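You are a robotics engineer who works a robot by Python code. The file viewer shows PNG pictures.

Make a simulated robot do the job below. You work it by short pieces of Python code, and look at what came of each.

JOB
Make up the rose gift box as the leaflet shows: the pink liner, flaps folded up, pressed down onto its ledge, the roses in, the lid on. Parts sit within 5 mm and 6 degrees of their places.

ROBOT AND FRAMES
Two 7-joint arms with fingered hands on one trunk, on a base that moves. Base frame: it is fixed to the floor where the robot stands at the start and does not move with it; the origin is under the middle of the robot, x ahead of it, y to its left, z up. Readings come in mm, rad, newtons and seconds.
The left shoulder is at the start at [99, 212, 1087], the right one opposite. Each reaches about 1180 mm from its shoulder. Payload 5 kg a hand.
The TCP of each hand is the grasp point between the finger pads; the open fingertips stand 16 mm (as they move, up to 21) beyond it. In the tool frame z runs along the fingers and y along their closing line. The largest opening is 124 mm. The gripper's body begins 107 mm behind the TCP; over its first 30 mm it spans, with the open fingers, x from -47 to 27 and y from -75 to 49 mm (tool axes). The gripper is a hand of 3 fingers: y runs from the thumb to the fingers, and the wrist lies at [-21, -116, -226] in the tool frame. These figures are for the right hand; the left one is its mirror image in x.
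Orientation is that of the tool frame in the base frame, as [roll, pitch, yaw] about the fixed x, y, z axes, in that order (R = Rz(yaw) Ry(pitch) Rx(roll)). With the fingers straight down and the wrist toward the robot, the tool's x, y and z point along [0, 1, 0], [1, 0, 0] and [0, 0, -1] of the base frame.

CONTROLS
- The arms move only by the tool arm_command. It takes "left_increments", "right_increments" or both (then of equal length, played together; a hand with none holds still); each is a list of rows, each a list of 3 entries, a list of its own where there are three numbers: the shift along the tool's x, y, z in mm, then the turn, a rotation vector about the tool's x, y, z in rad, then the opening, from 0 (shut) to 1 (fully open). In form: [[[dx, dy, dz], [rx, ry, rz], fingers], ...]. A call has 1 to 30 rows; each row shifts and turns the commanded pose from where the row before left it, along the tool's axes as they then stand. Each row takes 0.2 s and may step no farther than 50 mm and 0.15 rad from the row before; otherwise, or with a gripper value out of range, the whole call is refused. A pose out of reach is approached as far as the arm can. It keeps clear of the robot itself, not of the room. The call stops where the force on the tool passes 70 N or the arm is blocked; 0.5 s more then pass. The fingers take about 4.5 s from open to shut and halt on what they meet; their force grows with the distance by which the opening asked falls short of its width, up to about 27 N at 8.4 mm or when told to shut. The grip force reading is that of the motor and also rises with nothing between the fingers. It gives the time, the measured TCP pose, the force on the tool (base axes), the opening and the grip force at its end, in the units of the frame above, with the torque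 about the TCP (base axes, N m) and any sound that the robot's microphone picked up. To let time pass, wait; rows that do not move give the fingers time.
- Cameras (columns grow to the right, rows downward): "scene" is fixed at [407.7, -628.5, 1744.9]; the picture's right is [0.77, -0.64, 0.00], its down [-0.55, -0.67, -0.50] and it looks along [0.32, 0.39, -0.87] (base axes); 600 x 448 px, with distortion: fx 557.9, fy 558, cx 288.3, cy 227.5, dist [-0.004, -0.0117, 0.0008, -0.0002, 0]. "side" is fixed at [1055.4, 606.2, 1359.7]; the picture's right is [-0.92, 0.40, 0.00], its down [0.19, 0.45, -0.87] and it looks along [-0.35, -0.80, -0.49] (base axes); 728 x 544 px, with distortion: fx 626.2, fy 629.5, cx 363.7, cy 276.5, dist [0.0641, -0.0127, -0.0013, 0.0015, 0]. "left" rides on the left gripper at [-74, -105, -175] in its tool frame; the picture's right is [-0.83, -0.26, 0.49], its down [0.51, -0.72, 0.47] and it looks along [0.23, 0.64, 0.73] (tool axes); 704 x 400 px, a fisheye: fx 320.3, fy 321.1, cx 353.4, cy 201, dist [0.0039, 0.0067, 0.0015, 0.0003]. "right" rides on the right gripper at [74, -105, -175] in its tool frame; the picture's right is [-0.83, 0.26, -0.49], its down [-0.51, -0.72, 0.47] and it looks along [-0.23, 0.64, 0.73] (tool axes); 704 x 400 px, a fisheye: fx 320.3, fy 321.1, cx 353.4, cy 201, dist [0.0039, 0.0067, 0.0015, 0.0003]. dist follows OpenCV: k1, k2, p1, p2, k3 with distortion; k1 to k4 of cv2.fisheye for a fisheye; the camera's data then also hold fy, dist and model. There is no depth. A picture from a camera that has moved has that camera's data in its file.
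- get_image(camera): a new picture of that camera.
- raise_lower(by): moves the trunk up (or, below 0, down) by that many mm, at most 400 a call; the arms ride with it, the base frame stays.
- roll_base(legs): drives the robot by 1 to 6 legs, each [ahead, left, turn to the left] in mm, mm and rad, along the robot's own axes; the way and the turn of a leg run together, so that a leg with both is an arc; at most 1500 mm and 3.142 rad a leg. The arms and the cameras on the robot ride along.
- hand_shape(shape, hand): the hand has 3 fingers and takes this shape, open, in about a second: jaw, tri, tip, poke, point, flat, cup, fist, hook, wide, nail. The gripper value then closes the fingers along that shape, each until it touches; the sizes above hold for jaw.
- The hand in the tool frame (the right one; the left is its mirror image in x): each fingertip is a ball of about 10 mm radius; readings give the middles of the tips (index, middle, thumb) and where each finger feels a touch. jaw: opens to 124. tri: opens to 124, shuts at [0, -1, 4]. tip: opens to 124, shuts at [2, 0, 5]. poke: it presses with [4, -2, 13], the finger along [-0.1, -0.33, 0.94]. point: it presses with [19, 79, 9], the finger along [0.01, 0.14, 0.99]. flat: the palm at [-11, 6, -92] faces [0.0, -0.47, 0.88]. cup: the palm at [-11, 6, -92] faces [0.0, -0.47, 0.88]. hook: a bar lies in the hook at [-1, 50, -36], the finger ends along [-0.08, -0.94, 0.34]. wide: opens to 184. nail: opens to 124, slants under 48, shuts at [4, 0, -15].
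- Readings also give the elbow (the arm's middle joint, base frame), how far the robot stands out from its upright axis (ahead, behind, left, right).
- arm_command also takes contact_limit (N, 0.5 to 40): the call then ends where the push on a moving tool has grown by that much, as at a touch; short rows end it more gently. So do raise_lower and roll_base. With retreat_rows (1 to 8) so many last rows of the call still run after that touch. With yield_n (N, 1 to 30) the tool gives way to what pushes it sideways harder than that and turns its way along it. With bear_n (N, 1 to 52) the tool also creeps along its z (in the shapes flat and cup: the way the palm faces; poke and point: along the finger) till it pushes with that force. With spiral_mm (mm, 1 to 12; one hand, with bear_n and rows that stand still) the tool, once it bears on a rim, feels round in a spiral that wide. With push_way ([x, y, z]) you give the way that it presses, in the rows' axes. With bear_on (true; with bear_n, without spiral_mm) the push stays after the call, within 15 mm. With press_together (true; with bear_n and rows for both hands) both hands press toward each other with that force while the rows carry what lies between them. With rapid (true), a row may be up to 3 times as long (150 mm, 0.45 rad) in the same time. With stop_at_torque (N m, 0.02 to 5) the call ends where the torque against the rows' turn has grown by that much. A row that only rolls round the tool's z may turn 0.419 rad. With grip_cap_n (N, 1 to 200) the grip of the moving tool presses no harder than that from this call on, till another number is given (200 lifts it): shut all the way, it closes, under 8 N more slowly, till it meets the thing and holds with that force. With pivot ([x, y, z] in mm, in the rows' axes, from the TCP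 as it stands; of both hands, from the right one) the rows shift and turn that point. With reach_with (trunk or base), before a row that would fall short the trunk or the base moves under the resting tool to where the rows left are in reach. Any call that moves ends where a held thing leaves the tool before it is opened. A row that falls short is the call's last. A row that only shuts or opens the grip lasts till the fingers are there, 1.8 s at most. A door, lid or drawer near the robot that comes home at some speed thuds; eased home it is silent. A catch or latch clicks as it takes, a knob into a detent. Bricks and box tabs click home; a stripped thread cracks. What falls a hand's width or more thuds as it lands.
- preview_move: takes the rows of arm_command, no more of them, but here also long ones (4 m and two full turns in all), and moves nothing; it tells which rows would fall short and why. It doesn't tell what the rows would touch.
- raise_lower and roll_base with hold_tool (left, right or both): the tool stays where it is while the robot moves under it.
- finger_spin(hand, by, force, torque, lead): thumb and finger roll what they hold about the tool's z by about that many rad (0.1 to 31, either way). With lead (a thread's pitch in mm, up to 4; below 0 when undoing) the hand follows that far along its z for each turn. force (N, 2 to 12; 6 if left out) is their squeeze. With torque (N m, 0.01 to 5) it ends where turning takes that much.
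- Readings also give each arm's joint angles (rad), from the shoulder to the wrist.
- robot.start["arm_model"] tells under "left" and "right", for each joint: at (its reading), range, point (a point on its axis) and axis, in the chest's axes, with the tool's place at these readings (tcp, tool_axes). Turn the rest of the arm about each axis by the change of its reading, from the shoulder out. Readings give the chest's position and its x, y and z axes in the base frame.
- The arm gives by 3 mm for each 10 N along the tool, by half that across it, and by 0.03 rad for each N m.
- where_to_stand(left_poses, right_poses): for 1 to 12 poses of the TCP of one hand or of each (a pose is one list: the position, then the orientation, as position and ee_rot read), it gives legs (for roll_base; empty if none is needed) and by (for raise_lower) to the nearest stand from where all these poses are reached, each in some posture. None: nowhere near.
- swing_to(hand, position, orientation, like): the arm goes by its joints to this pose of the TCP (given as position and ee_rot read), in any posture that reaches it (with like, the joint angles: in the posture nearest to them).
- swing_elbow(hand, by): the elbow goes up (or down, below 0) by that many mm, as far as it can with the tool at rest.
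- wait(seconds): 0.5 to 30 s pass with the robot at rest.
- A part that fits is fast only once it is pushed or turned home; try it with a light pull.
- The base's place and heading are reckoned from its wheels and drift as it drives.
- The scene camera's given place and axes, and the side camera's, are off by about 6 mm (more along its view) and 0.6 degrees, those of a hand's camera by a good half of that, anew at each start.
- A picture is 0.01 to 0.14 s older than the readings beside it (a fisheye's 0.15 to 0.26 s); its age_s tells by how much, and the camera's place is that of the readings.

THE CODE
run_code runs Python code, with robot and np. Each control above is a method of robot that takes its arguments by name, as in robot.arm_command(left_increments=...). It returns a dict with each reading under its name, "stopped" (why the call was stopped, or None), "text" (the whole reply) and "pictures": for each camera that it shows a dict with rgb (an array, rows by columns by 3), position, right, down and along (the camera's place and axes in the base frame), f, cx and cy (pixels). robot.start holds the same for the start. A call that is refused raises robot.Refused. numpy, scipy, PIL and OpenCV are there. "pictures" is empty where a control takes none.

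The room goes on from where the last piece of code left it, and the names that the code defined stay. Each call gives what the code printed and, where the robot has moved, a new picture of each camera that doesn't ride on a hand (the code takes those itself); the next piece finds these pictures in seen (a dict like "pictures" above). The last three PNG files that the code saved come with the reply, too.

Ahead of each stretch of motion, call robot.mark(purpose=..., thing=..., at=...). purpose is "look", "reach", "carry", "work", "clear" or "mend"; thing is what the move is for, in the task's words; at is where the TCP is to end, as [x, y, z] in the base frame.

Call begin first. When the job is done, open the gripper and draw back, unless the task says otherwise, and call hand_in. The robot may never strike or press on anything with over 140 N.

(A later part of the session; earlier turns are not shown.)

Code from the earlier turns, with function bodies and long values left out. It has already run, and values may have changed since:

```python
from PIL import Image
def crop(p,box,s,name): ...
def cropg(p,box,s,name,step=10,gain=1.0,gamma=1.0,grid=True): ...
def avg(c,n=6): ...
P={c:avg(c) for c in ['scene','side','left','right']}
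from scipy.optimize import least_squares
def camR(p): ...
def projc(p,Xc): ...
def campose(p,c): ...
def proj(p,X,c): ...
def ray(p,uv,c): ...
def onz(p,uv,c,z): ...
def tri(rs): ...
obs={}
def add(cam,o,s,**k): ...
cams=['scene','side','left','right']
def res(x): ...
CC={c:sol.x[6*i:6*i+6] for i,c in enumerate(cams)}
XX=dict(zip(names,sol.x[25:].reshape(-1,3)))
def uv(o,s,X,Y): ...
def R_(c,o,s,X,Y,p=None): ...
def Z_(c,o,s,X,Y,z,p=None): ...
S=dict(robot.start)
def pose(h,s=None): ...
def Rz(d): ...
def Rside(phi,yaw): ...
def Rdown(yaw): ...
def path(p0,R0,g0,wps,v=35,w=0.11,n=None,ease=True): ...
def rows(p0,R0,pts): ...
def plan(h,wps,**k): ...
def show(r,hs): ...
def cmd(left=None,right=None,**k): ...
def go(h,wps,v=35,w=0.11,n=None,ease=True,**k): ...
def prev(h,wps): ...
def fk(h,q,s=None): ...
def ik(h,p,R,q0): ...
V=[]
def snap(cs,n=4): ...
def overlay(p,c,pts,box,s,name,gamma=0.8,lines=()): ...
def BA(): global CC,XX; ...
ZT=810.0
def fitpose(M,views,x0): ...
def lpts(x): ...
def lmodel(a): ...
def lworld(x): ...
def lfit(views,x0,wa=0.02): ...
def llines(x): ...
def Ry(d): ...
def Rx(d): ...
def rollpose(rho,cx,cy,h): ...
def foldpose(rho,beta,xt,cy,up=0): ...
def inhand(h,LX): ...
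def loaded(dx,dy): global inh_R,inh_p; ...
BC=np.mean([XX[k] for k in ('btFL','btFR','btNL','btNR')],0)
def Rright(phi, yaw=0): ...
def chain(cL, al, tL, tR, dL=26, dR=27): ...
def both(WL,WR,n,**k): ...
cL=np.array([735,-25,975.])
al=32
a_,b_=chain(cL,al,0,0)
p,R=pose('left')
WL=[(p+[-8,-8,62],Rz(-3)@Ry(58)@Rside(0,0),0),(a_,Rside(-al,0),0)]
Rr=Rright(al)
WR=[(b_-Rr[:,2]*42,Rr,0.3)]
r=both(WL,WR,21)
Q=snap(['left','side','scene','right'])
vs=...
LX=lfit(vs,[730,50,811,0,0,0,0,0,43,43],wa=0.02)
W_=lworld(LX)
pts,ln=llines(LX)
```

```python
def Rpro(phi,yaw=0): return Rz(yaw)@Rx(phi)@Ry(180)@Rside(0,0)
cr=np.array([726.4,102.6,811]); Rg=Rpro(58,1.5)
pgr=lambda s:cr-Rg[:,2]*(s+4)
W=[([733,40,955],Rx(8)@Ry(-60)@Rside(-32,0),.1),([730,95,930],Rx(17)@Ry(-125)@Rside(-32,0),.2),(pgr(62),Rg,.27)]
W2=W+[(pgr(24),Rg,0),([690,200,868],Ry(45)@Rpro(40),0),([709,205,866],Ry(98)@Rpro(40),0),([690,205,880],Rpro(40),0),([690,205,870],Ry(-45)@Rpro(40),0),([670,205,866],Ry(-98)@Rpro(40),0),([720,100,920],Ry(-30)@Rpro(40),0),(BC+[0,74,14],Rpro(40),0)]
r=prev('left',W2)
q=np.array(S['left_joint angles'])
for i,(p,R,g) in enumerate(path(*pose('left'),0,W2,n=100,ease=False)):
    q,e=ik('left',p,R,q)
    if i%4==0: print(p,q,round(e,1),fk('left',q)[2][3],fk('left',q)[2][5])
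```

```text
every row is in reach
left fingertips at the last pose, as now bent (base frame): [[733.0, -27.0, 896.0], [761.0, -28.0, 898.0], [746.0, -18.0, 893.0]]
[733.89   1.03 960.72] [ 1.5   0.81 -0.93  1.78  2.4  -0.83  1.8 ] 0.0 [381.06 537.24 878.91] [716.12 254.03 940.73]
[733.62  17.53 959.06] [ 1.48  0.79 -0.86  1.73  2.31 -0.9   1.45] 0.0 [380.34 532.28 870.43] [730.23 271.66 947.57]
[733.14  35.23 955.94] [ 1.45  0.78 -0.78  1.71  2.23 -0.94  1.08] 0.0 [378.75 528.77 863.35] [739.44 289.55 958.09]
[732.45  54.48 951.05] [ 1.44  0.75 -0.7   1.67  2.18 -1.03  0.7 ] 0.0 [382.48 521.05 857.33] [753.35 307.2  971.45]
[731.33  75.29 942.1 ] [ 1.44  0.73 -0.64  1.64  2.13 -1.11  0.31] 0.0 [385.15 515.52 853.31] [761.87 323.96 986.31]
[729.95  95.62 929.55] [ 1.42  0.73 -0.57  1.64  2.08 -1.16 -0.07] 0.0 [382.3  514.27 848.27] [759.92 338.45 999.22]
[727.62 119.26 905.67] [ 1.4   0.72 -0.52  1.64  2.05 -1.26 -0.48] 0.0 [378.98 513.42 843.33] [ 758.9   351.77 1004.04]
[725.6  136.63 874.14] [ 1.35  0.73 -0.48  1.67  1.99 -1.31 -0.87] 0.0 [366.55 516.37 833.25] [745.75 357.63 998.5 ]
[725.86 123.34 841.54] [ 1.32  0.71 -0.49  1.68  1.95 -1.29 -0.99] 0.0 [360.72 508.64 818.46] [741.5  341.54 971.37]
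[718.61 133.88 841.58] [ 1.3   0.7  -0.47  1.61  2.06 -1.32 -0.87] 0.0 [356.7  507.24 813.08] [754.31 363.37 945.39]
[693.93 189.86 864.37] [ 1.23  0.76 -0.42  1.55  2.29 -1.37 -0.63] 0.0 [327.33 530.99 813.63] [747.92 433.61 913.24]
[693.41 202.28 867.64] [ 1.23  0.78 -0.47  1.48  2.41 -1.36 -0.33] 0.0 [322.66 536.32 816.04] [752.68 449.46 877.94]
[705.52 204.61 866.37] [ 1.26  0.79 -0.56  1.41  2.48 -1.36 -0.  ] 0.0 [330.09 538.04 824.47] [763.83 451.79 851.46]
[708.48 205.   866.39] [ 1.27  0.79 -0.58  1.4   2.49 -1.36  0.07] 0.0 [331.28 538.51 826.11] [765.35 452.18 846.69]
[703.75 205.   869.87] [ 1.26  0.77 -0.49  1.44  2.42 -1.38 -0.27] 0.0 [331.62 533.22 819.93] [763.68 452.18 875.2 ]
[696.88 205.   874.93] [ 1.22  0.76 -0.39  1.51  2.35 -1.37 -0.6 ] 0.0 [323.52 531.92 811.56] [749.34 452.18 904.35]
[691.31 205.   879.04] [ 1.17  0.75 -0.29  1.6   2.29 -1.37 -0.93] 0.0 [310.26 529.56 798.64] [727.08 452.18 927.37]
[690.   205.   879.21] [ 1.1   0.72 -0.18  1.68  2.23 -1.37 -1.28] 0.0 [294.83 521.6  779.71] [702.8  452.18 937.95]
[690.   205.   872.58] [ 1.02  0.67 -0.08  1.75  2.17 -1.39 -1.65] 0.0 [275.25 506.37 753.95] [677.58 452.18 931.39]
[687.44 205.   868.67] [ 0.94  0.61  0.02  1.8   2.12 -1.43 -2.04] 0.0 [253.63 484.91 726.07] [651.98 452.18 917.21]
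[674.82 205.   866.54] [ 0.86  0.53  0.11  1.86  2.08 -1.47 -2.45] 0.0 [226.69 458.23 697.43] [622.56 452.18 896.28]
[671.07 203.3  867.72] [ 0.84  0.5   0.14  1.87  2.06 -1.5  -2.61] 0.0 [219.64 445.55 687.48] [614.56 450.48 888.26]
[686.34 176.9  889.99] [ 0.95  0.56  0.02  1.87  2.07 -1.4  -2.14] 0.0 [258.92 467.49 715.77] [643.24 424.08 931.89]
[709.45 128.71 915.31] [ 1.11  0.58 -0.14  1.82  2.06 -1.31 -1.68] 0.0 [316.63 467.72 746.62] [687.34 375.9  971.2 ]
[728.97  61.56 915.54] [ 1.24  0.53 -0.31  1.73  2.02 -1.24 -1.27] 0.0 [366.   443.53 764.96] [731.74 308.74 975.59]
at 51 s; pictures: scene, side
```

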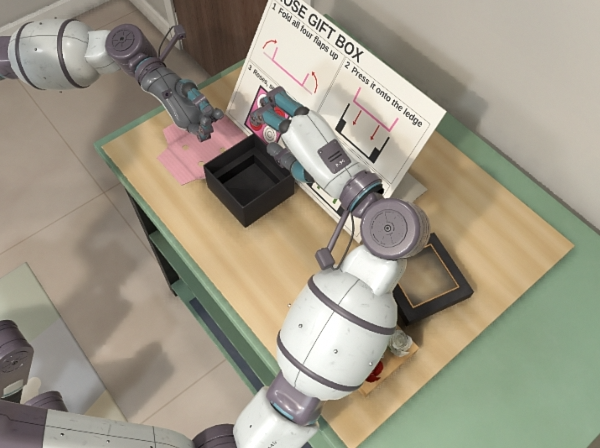

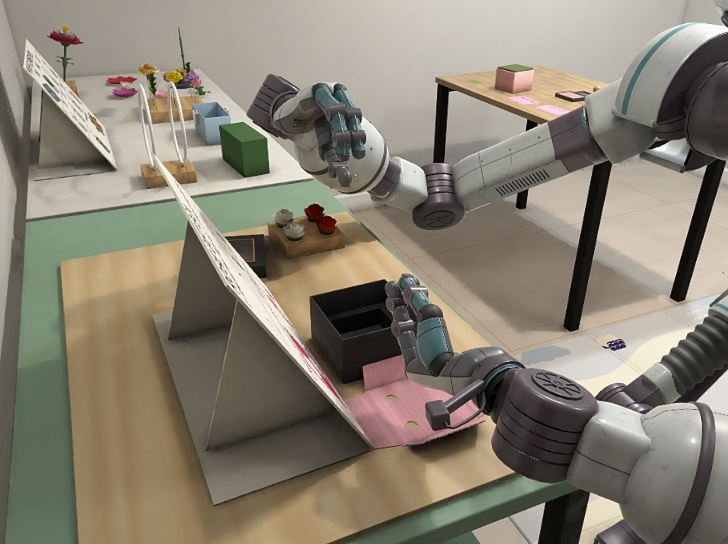

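```python
W=[([733,40,955],Rx(8)@Ry(-60)@Rside(-32,0),.1),([730,95,930],Rx(17)@Ry(-122)@Rside(-32,0),.2),(pgr(56),Rg,.28)]
robot.mark(purpose='mend',thing='pink liner',at=[float(x) for x in pgr(22)])
r=go('left',W,n=29)
Q=snap(['left','side','scene','right'])
p,R=pose('left'); tips=[p+R@np.array(t) for t in S['left_fingertips']]; print(tips,pgr(56))
overlay(Q['side'],CC['side'],pts+tips,(300,310,520,490),6,'a.png',lines=ln)
overlay(Q['left'],CC['left'],pts+tips,(200,60,560,400),3.2,'b.png',lines=ln)
```

```text
t 57.0 stopped: None
  left {'position': [726.9, 134.0, 862.1], 'ee_rot': [2.586, 0.001, 0.027], 'force': [0.6, 0.7, 0.6], 'moment': [-0.01, 0.01, -0.03], 'opening': 34.5, 'grasp_force': 0.0, 'shape': 'jaw', 'fingertips': [[-9.4, 26.1, 5.0], [15.6, 26.5, 5.1], [1.4, -28.2, 2.6]], 'joint angles': [1.34, 0.719, -0.473, 1.689, 1.96, -1.307, -0.967], 'elbow': [367.9, 515.9, 826.5]}
  left joints allow a turn about the tool's z of [2.269, -3.491]
[array([718.18, 108.94, 871.63]), array([743.18, 109.23, 871.73]), array([727.67, 156.62, 845.02])] [725.57 134.38 861.88]
at 57 s; pictures: scene, side, a.png, b.png
```

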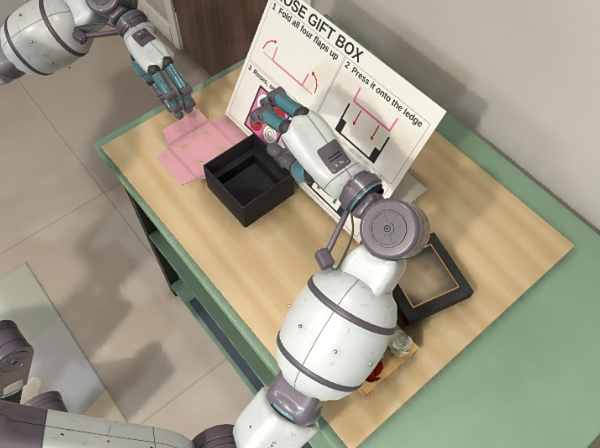

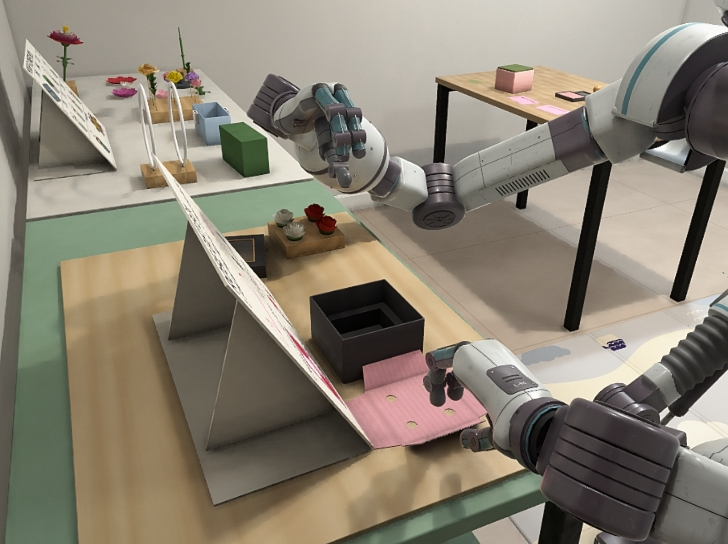

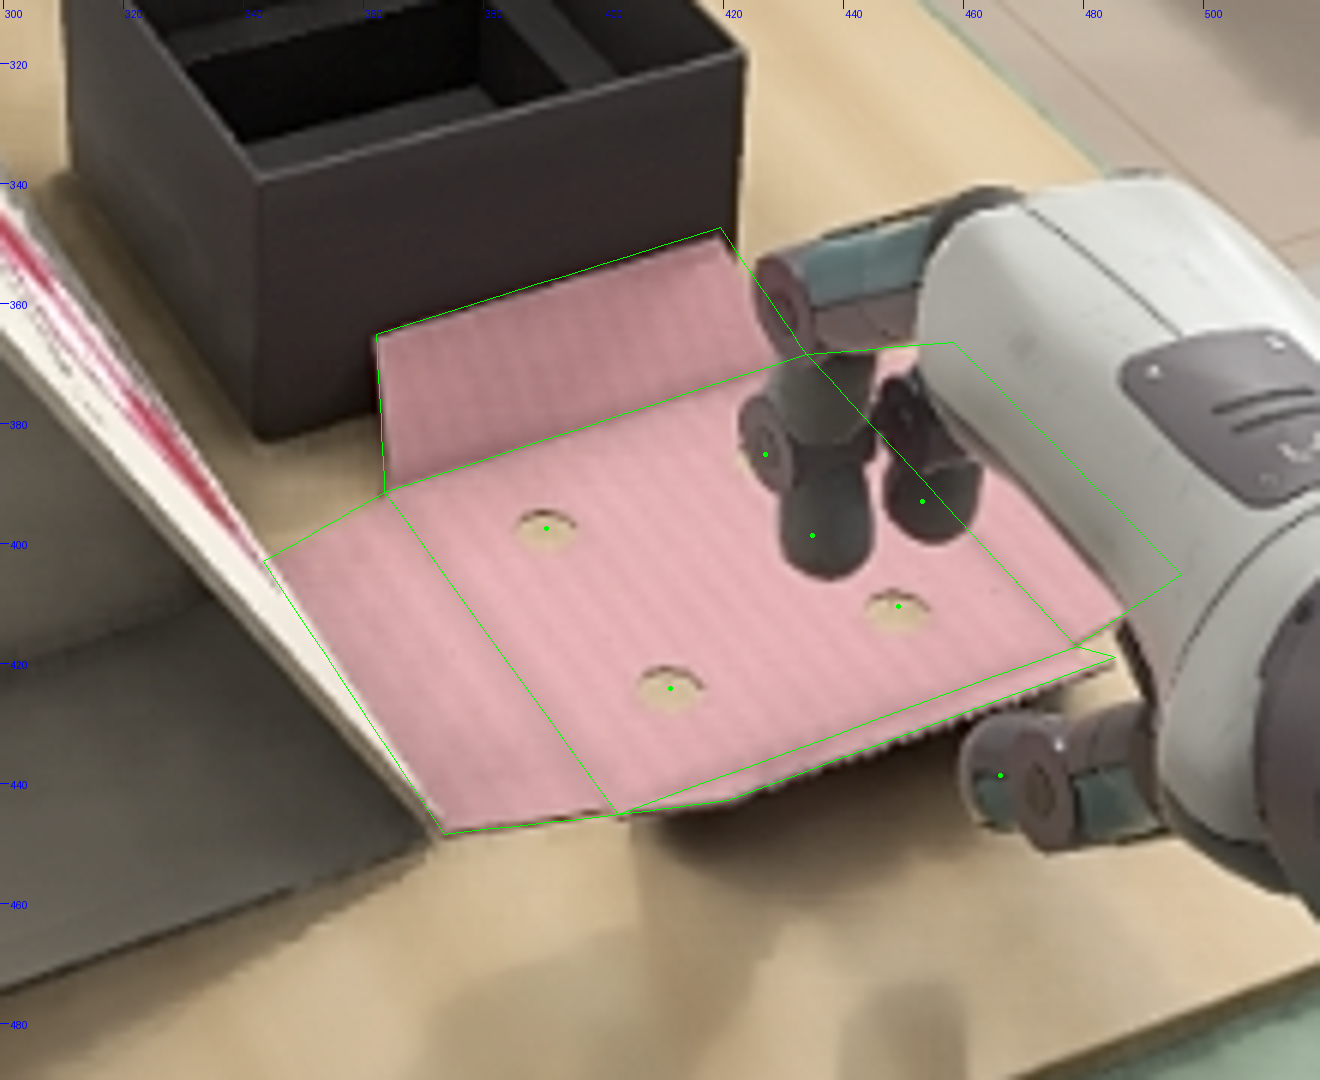

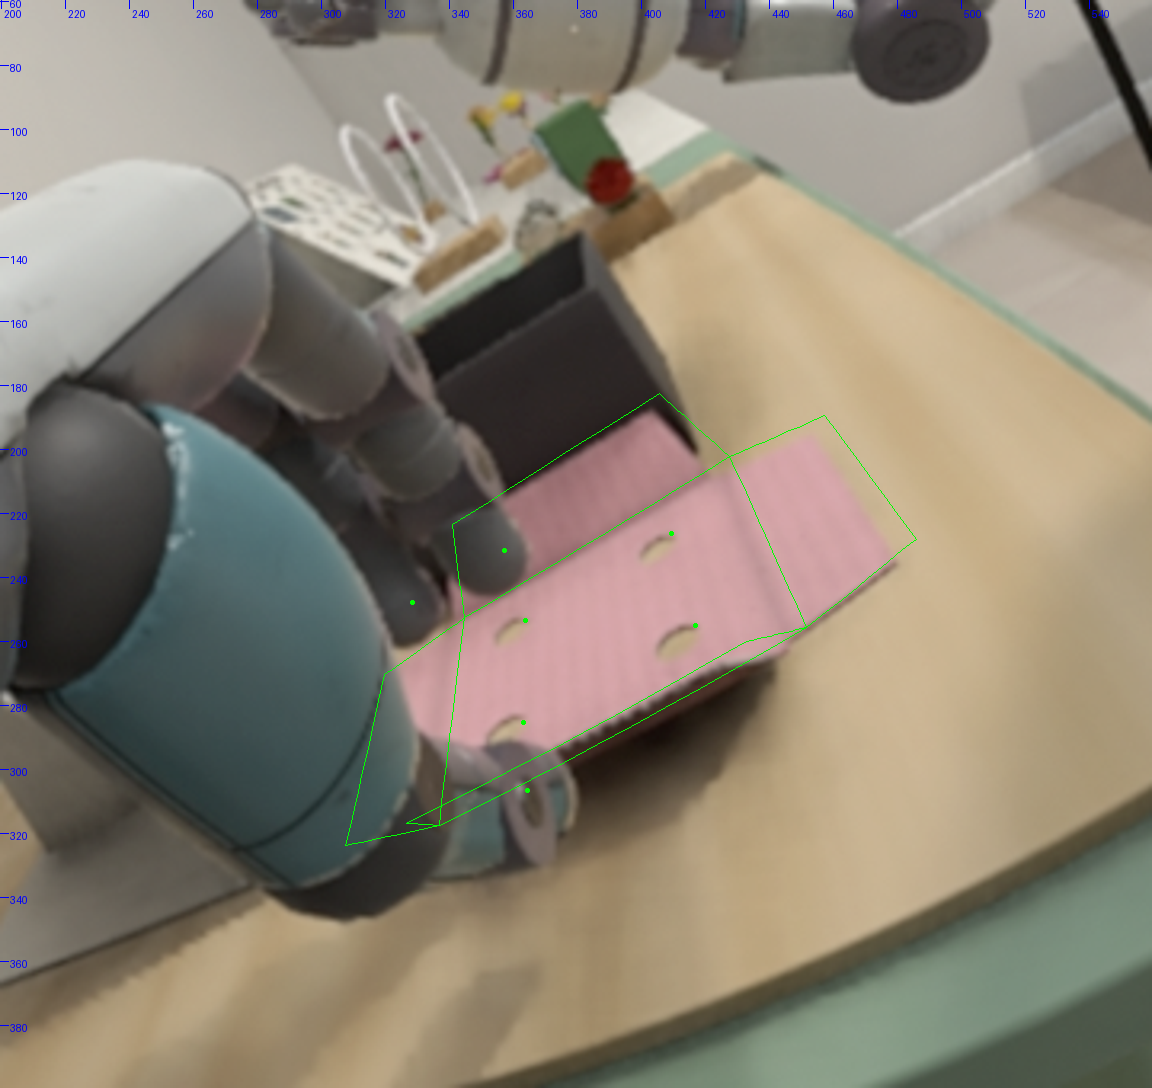

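```python
cropg(Q['left'],(300,120,500,310),6,'a.png',gamma=0.7)
def panel(items,name,s=8):
    ims=[]
    for p,box in items:
        cropg(p,box,s,'tmp.png',gamma=0.7); ims.append(Image.open('tmp.png').copy())
    import os; os.remove('tmp.png')
    im=Image.new('RGB',(sum(i.width for i in ims),max(i.height for i in ims))); x=0
    for i in ims: im.paste(i,(x,0)); x+=i.width
    im.save(name)
panel([(Q['side'],(320,130,380,200)),(Q['scene'],(240,90,300,170)),(Q['scene'],(160,85,210,125))],'b.png')
cropg(Q['right'],(140,200,400,400),5,'c.png',gamma=0.7)
```

```text
at 57 s; pictures: a.png, b.png, c.png
```

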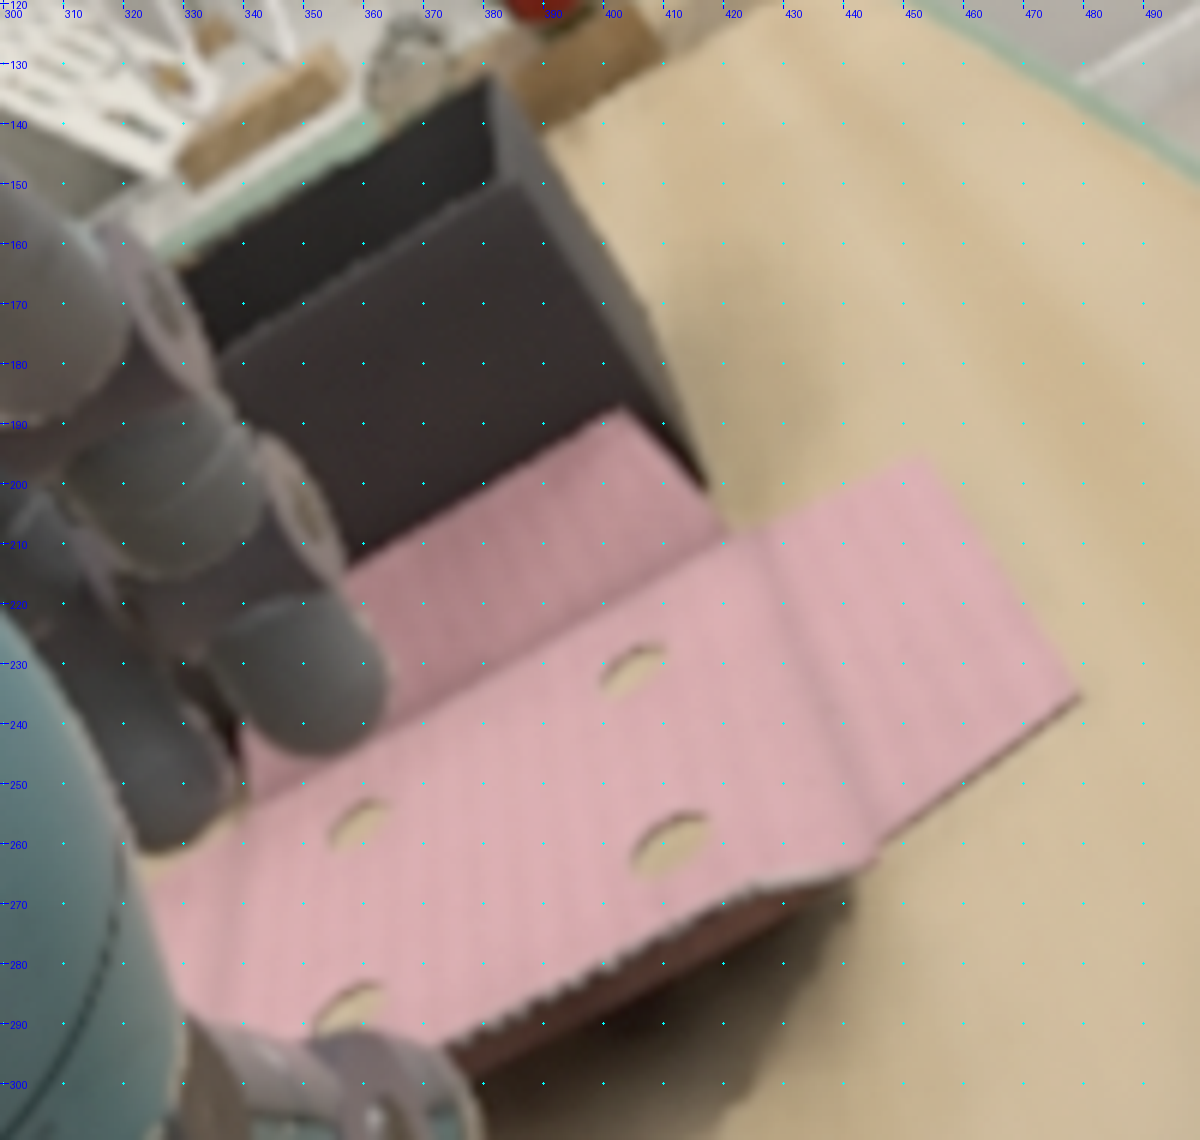

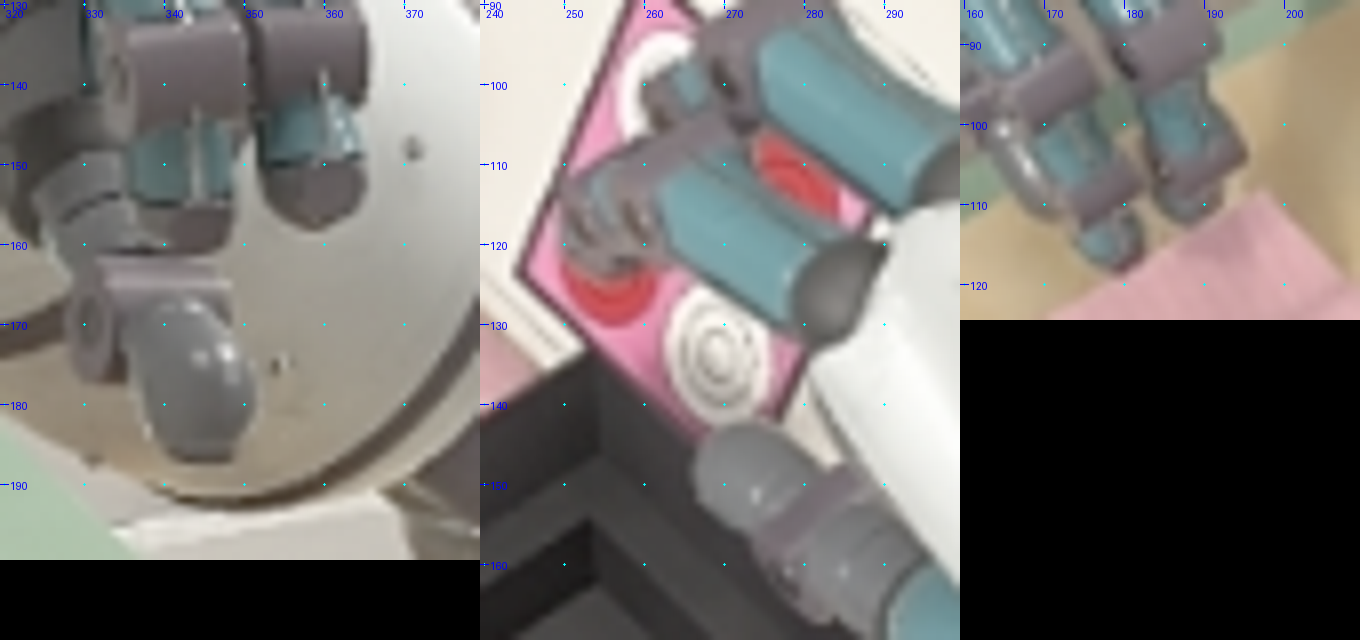

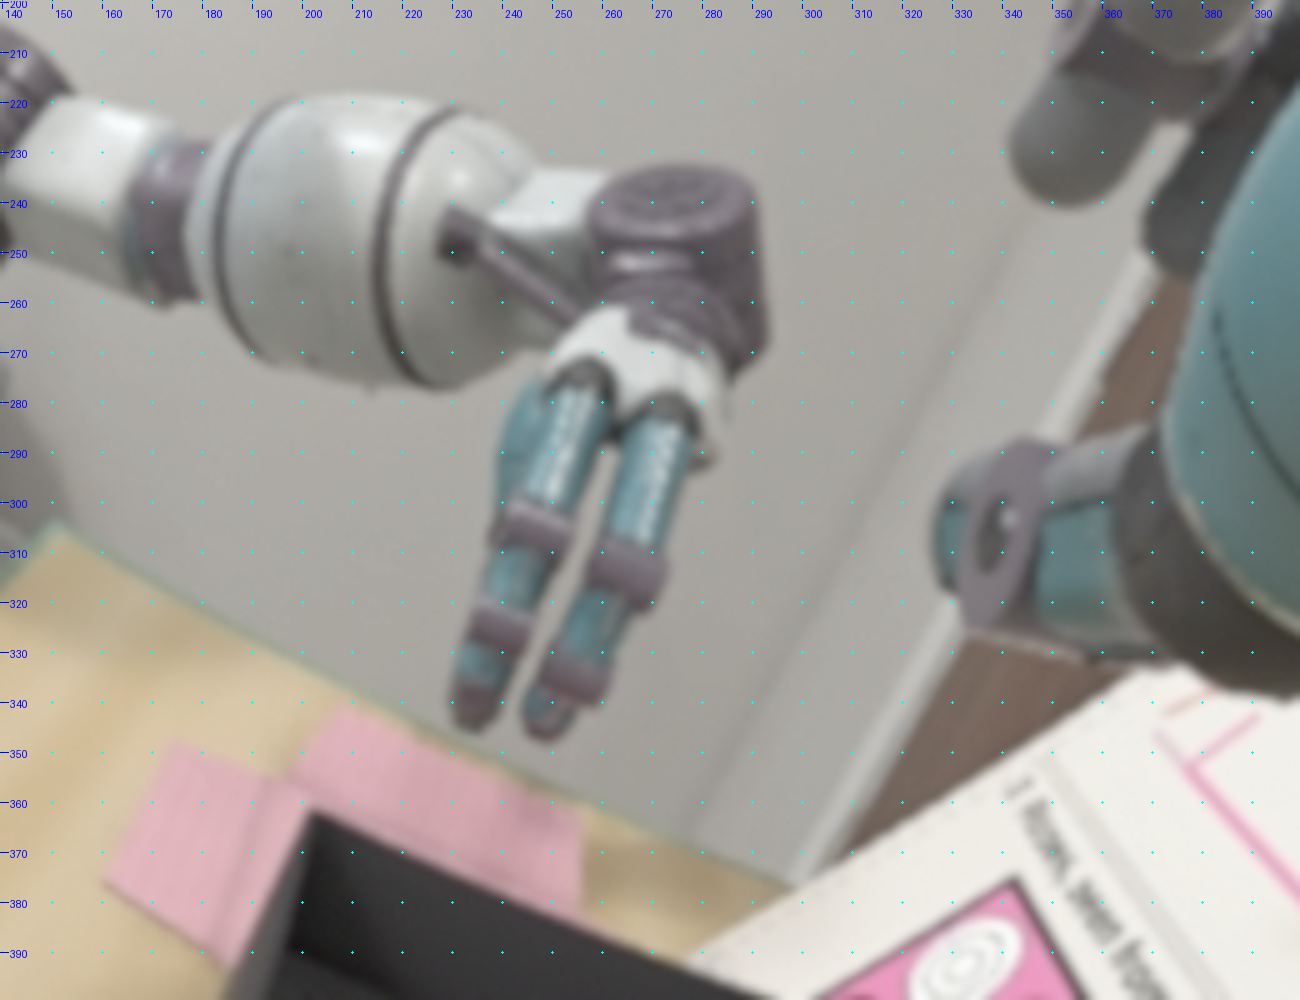

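```python
P['left3']=Q['left']; P['right1']=Q['right']; P['left4']=V[-2][1]['left']
tl=[pose('left')[0]+pose('left')[1]@np.array(t) for t in S['left_fingertips']]
tr=[pose('right')[0]+pose('right')[1]@np.array(t) for t in S['right_fingertips']]
FIX={'tLi':tl[0],'tLm':tl[1],'tRi':tr[0],'tRt':tr[2]}
add('left3',(300,120),6,tLi=(318,688),tLm=(160,788),btNR=(493,70),btNL=(520,180),hNR2=(633,668),hFR2=(359,824),hNL2=(670,843),uRN2=(622,404),fNR2=(921,452),fNL2=(1083,693),uLN2=(756,885))
add('side',(300,310),6,tLm=(828,537),tLi=(934,499),hNL2=(896,609),hFR2=(546,532),hFL2=(670,688),uRN2=(721,235),uRF2=(374,339),uLN2=(1115,664))
add('side',(320,130),8,tRt=(200,405),tRi=(316,178))
add('scene',(240,90),8,tRt=(268,474)); add('scene',(160,85),8,tLi=(149,240),tLm=(226,193))
add('scene',(140,85),7,hNL2=(317,437),hNR2=(430,551),fNL2=(115,514),fNR2=(291,705),uLN2=(158,311))
add('right1',(140,200),5,tRi=(1068,150),tLi=(472,708),tLm=(547,718),btNL=(312,807),fNL2=(176,740),fNR2=(101,880),uLN2=(337,700))
add('left4',(0,0),2,hFL2=(427,53),hFR2=(530,122),hNL2=(308,178),hNR2=(421,217),uRF2=(657,185),uLN2=(142,236),fNL2=(179,288),btFL=(778,250))
from scipy.sparse import lil_matrix
def BA():
    global CC,XX
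    base=lambda v:v.rstrip('0123456789')
    names=[n for n in obs if len(obs[n])>1 or n in FIX]
    X0=np.array([FIX[n] if n in FIX else tri([ray(P[c],u,CC[base(c)]) for c,u in obs[n].items()]) for n in names])
    I={v:[j for j,n in enumerate(names) if v in obs[n]] for v in P}
    U={v:np.array([obs[names[j]][v] for j in I[v]]) for v in P}
    hv=[v for v in P if base(v) in('left','right')]; o=25+6*len(hv)
    def res(x):
        C=x[:24].reshape(4,6); D=x[25:o].reshape(-1,6); X=x[o:].reshape(-1,3); zt=x[24]; r=[]
        for v in P:
            c=C[cams.index(base(v))]+(D[hv.index(v)] if v in hv else 0)
            if I[v]: r+=list(((proj(P[v],X[I[v]],c)-U[v])/0.4).ravel())
        r+=list((D/np.array([.8,.8,.8,.002,.002,.002])).ravel())
        for i in range(4):
            s=1 if i<2 else 0.6
            r+=list(C[i][:3]/(np.array([4,4,7])*s))+list(C[i][3:]/(0.008*s))
        for j,n in enumerate(names):
            if n in FIX: r+=list((X[j]-FIX[n])/1.0)
            if n[0] in 'hf': r.append((X[j,2]-zt-1)/0.5)
            if n[:2] in('bb','lb','kb','br'): r.append((X[j,2]-zt)/0.7)
        r+=[(zt-ZT)/1.0]
        return np.array(r)
    sol=least_squares(res,np.r_[np.concatenate([CC[c] for c in cams]),810,np.zeros(o-25),X0.ravel()],loss='soft_l1',f_scale=2,x_scale='jac',max_nfev=25)
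    CC={c:sol.x[6*i:6*i+6] for i,c in enumerate(cams)}; XX=dict(zip(names,sol.x[o:].reshape(-1,3)))
    print('zt',sol.x[24],'rms',np.sqrt(np.mean(sol.fun**2)))
    for c in cams: print(c,CC[c][:3],np.degrees(CC[c][3:]))
    for v,d in zip(hv,sol.x[25:o].reshape(-1,6)): print('  ',v,d[:3],np.degrees(d[3:]))
    for n in FIX: print(n,XX[n]-FIX[n])
    for pre in ('h','bt','lt'): print(pre,np.mean([XX[pre+k] for k in ('FL','FR','NL','NR')],0))
BA()
print(np.mean([XX['h'+k+'2'] for k in ('FL','FR','NL','NR')],0),XX['uLN2'],XX['uRN2'],XX['uRF2'])
```

```text
zt 809.6951294596397 rms 0.9086409372632096
scene [1.62 1.26 4.55] [0.02 0.29 0.86]
side [-1.84  1.4   2.33] [-0.1  -0.32 -0.19]
left [ 2.73 -0.78  3.79] [-0.03  0.54 -0.01]
right [-0.28  2.7   1.1 ] [-0.3  -0.01 -0.15]
   left [-0.44  0.38  0.28] [-0.04  0.02 -0.06]
   right [ 0.33 -0.09 -0.25] [ 0.03  0.04 -0.13]
   left1 [ 0.31  0.5  -0.03] [ 0.05 -0.01 -0.07]
   left2 [-0.72  0.04  0.06] [ 0.02  0.03 -0.03]
   left3 [ 0.59 -0.76 -0.22] [-0.03  0.05  0.26]
   right1 [-0.37  0.36  0.29] [-0.08 -0.04  0.1 ]
   left4 [ 0.5  -0.29  0.04] [ 0.01 -0.03 -0.02]
tLi [ 0.28 -0.36  0.14]
tLm [-0.38  0.37 -0.55]
tRi [0.31 0.15 1.02]
tRt [ 1.23 -0.45 -0.28]
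h [716.23 127.85 810.81]
bt [744.45 -96.26 882.4 ]
lt [ 866.31 -447.07  833.21]
[730.78  48.83 810.78] [683.83 128.26 833.02] [687.51 -32.41 834.78] [778.63 -29.9  833.69]
at 57 s; pictures: none, as the robot has not moved
```

```python
cr=np.array([729.4,103.8,810.8])
r=go('left',[(pgr(31),Rg,.22),(pgr(24),Rg,.1),(pgr(21.5),Rg,.0)],n=13,grip_cap_n=12)
p,R=pose('left'); tips=[p+R@np.array(t) for t in S['left_fingertips']]; print(tips,pgr(21.5))
Q=snap(['left','side','scene'])
cropg(Q['side'],(320,320,540,490),6,'a.png',gamma=0.8)
cropg(Q['scene'],(140,85,270,205),8,'b.png',gamma=0.9)
cropg(Q['left'],(280,150,540,350),5,'c.png',gamma=0.8)
```

```text
t 60.7 stopped: None
  left {'position': [728.4, 116.8, 832.9], 'ee_rot': [2.583, 0.0, 0.025], 'force': [-0.2, 0.8, 0.3], 'moment': [-0.05, 0.02, 0.01], 'opening': 6.7, 'grasp_force': 11.5, 'shape': 'jaw', 'fingertips': [[-8.2, 9.1, 3.3], [15.6, 11.4, 4.2], [-0.6, -8.3, 2.4]], 'touch': [[-8.5, 2.0, 3.6], [15.7, 2.6, 4.1], [-1.1, -0.5, 0.9]], 'joint angles': [1.312, 0.688, -0.489, 1.674, 1.932, -1.288, -1.0], 'elbow': [358.7, 503.5, 813.2]}
  left joints allow a turn about the tool's z of [2.269, -3.491]
[array([720.44, 107.13, 834.92]), array([744.29, 105.3 , 835.38]), array([727.66, 122.55, 826.47])] [729.05 117.31 832.43]
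at 61 s; pictures: scene, side, a.png, b.png, c.png
```

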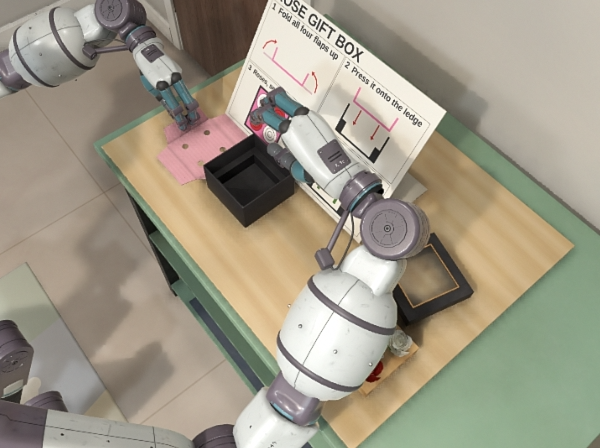

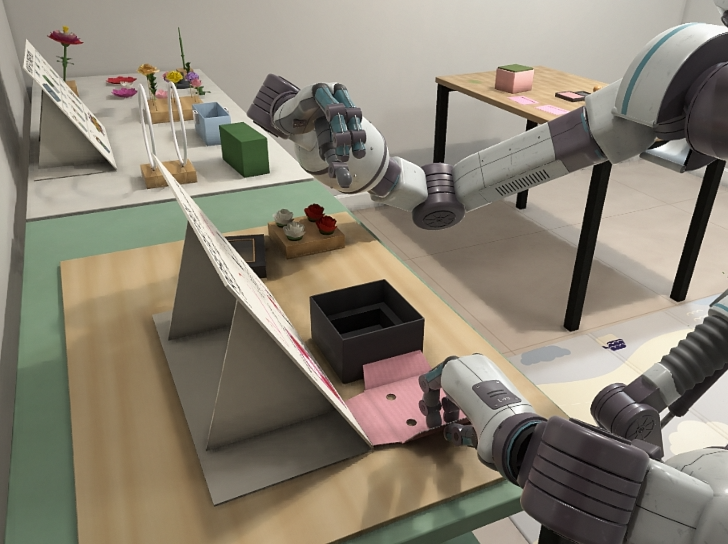

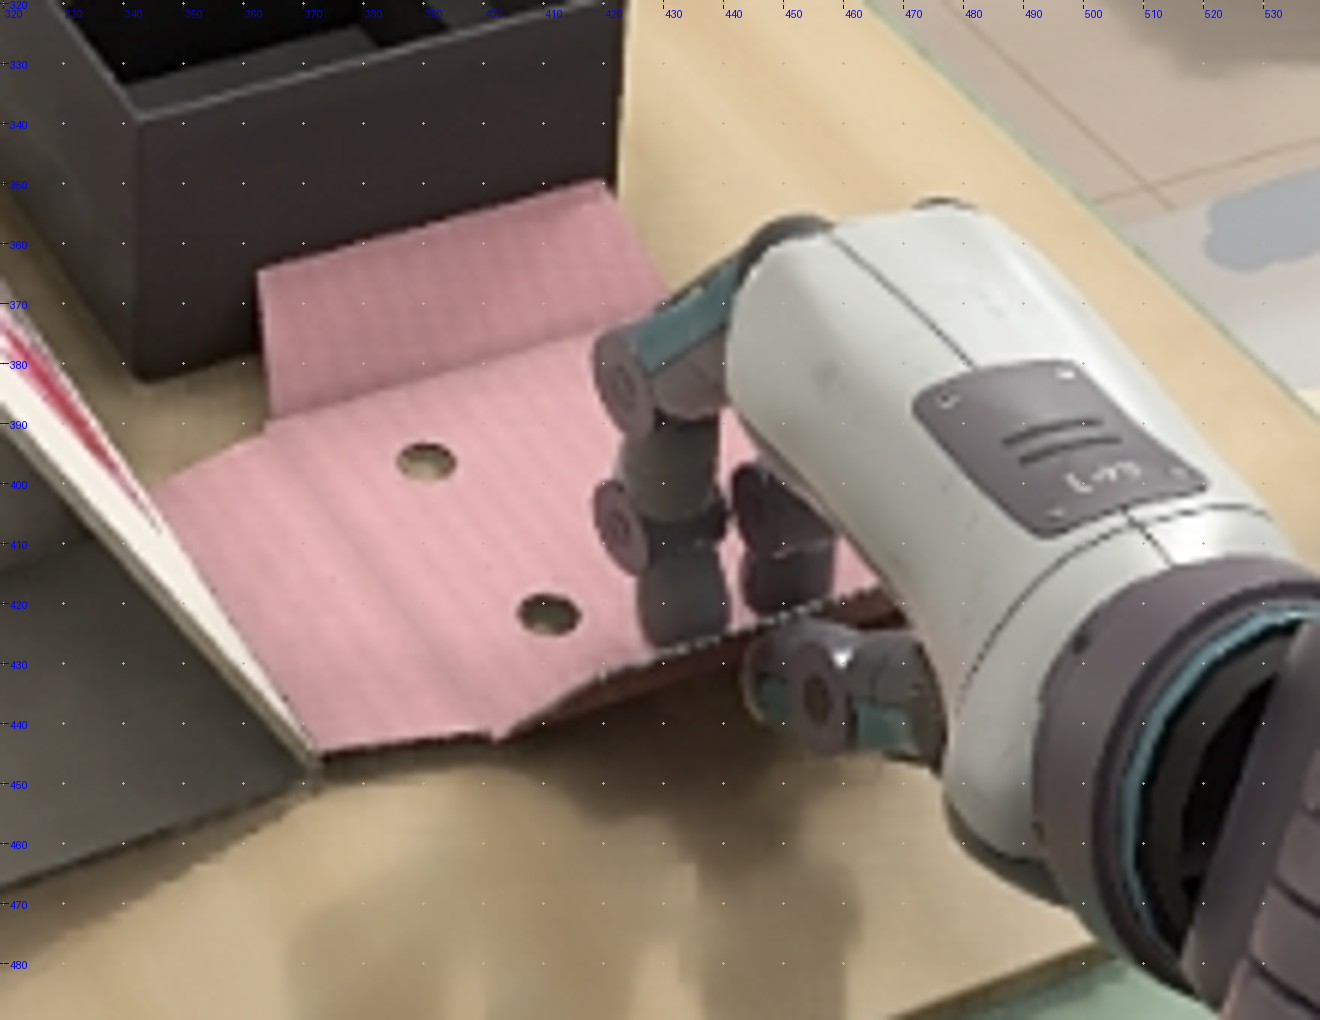

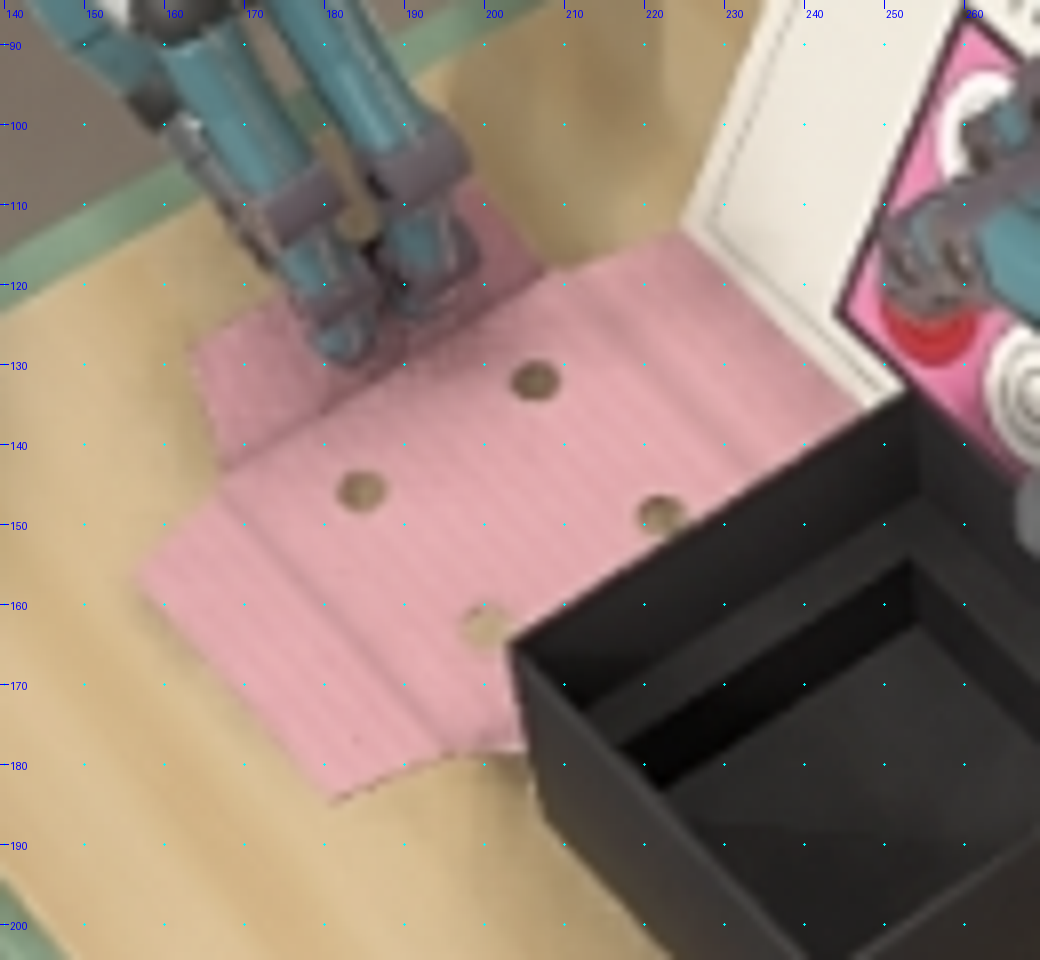

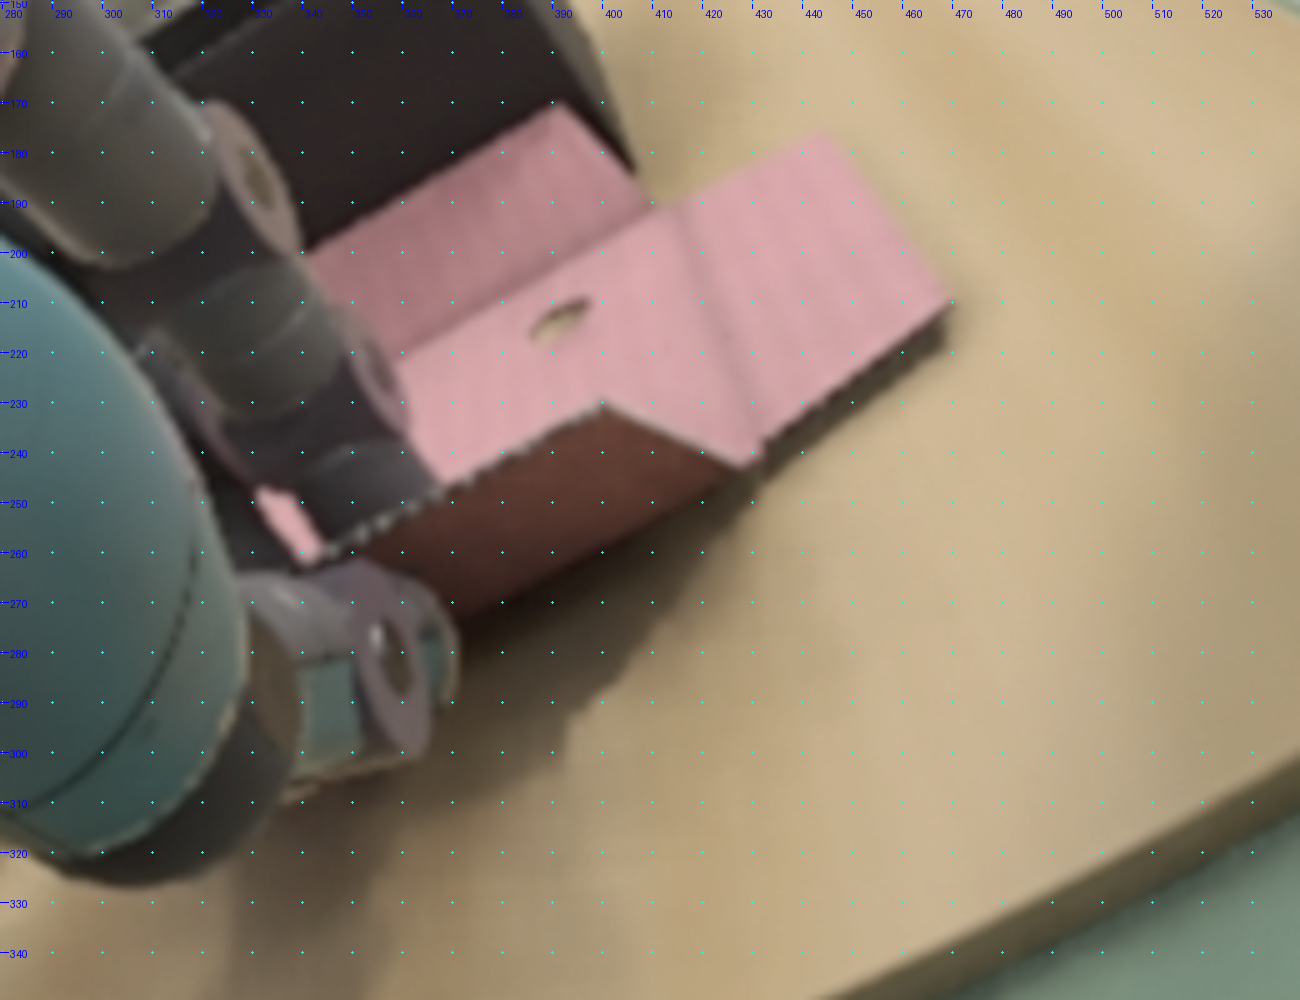

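```python
p,R=pose('left')
W=[(p+[-12,22,12],Rpro(44,1),0),([680,198,893],Ry(35)@Rpro(36,0),0)]
robot.mark(purpose='work',thing='third flap of the pink liner',at=[715,205,866])
r=go('left',W,v=10,w=0.07)
Q=snap(['left','side','scene'])
def three(b1=(380,290,640,510),b2=(80,60,210,190),b3=(280,120,560,340)):
    cropg(Q['side'],b1,5,'a.png',gamma=0.85); cropg(Q['scene'],b2,8,'b.png',gamma=0.9); cropg(Q['left'],b3,4,'c.png',gamma=0.8)
three()
```

```text
t 64.3 stopped: None
  left {'position': [681.3, 197.2, 893.1], 'ee_rot': [2.202, 0.609, 0.001], 'force': [-0.2, -1.5, -0.1], 'moment': [-0.03, -0.01, 0.0], 'opening': 6.9, 'grasp_force': 12.0, 'shape': 'jaw', 'fingertips': [[-8.2, 9.1, 3.3], [16.1, 10.1, 4.5], [-0.6, -8.3, 2.4]], 'touch': [[-8.2, 1.8, 3.9], [16.7, 1.9, 2.5], [-1.1, 0.8, 2.2]], 'joint angles': [1.154, 0.78, -0.335, 1.613, 2.382, -1.292, -0.651], 'elbow': [301.3, 540.8, 802.1]}
  left joints allow a turn about the tool's z of [1.396, -4.014]
at 64 s; pictures: scene, side, a.png, b.png, c.png
```

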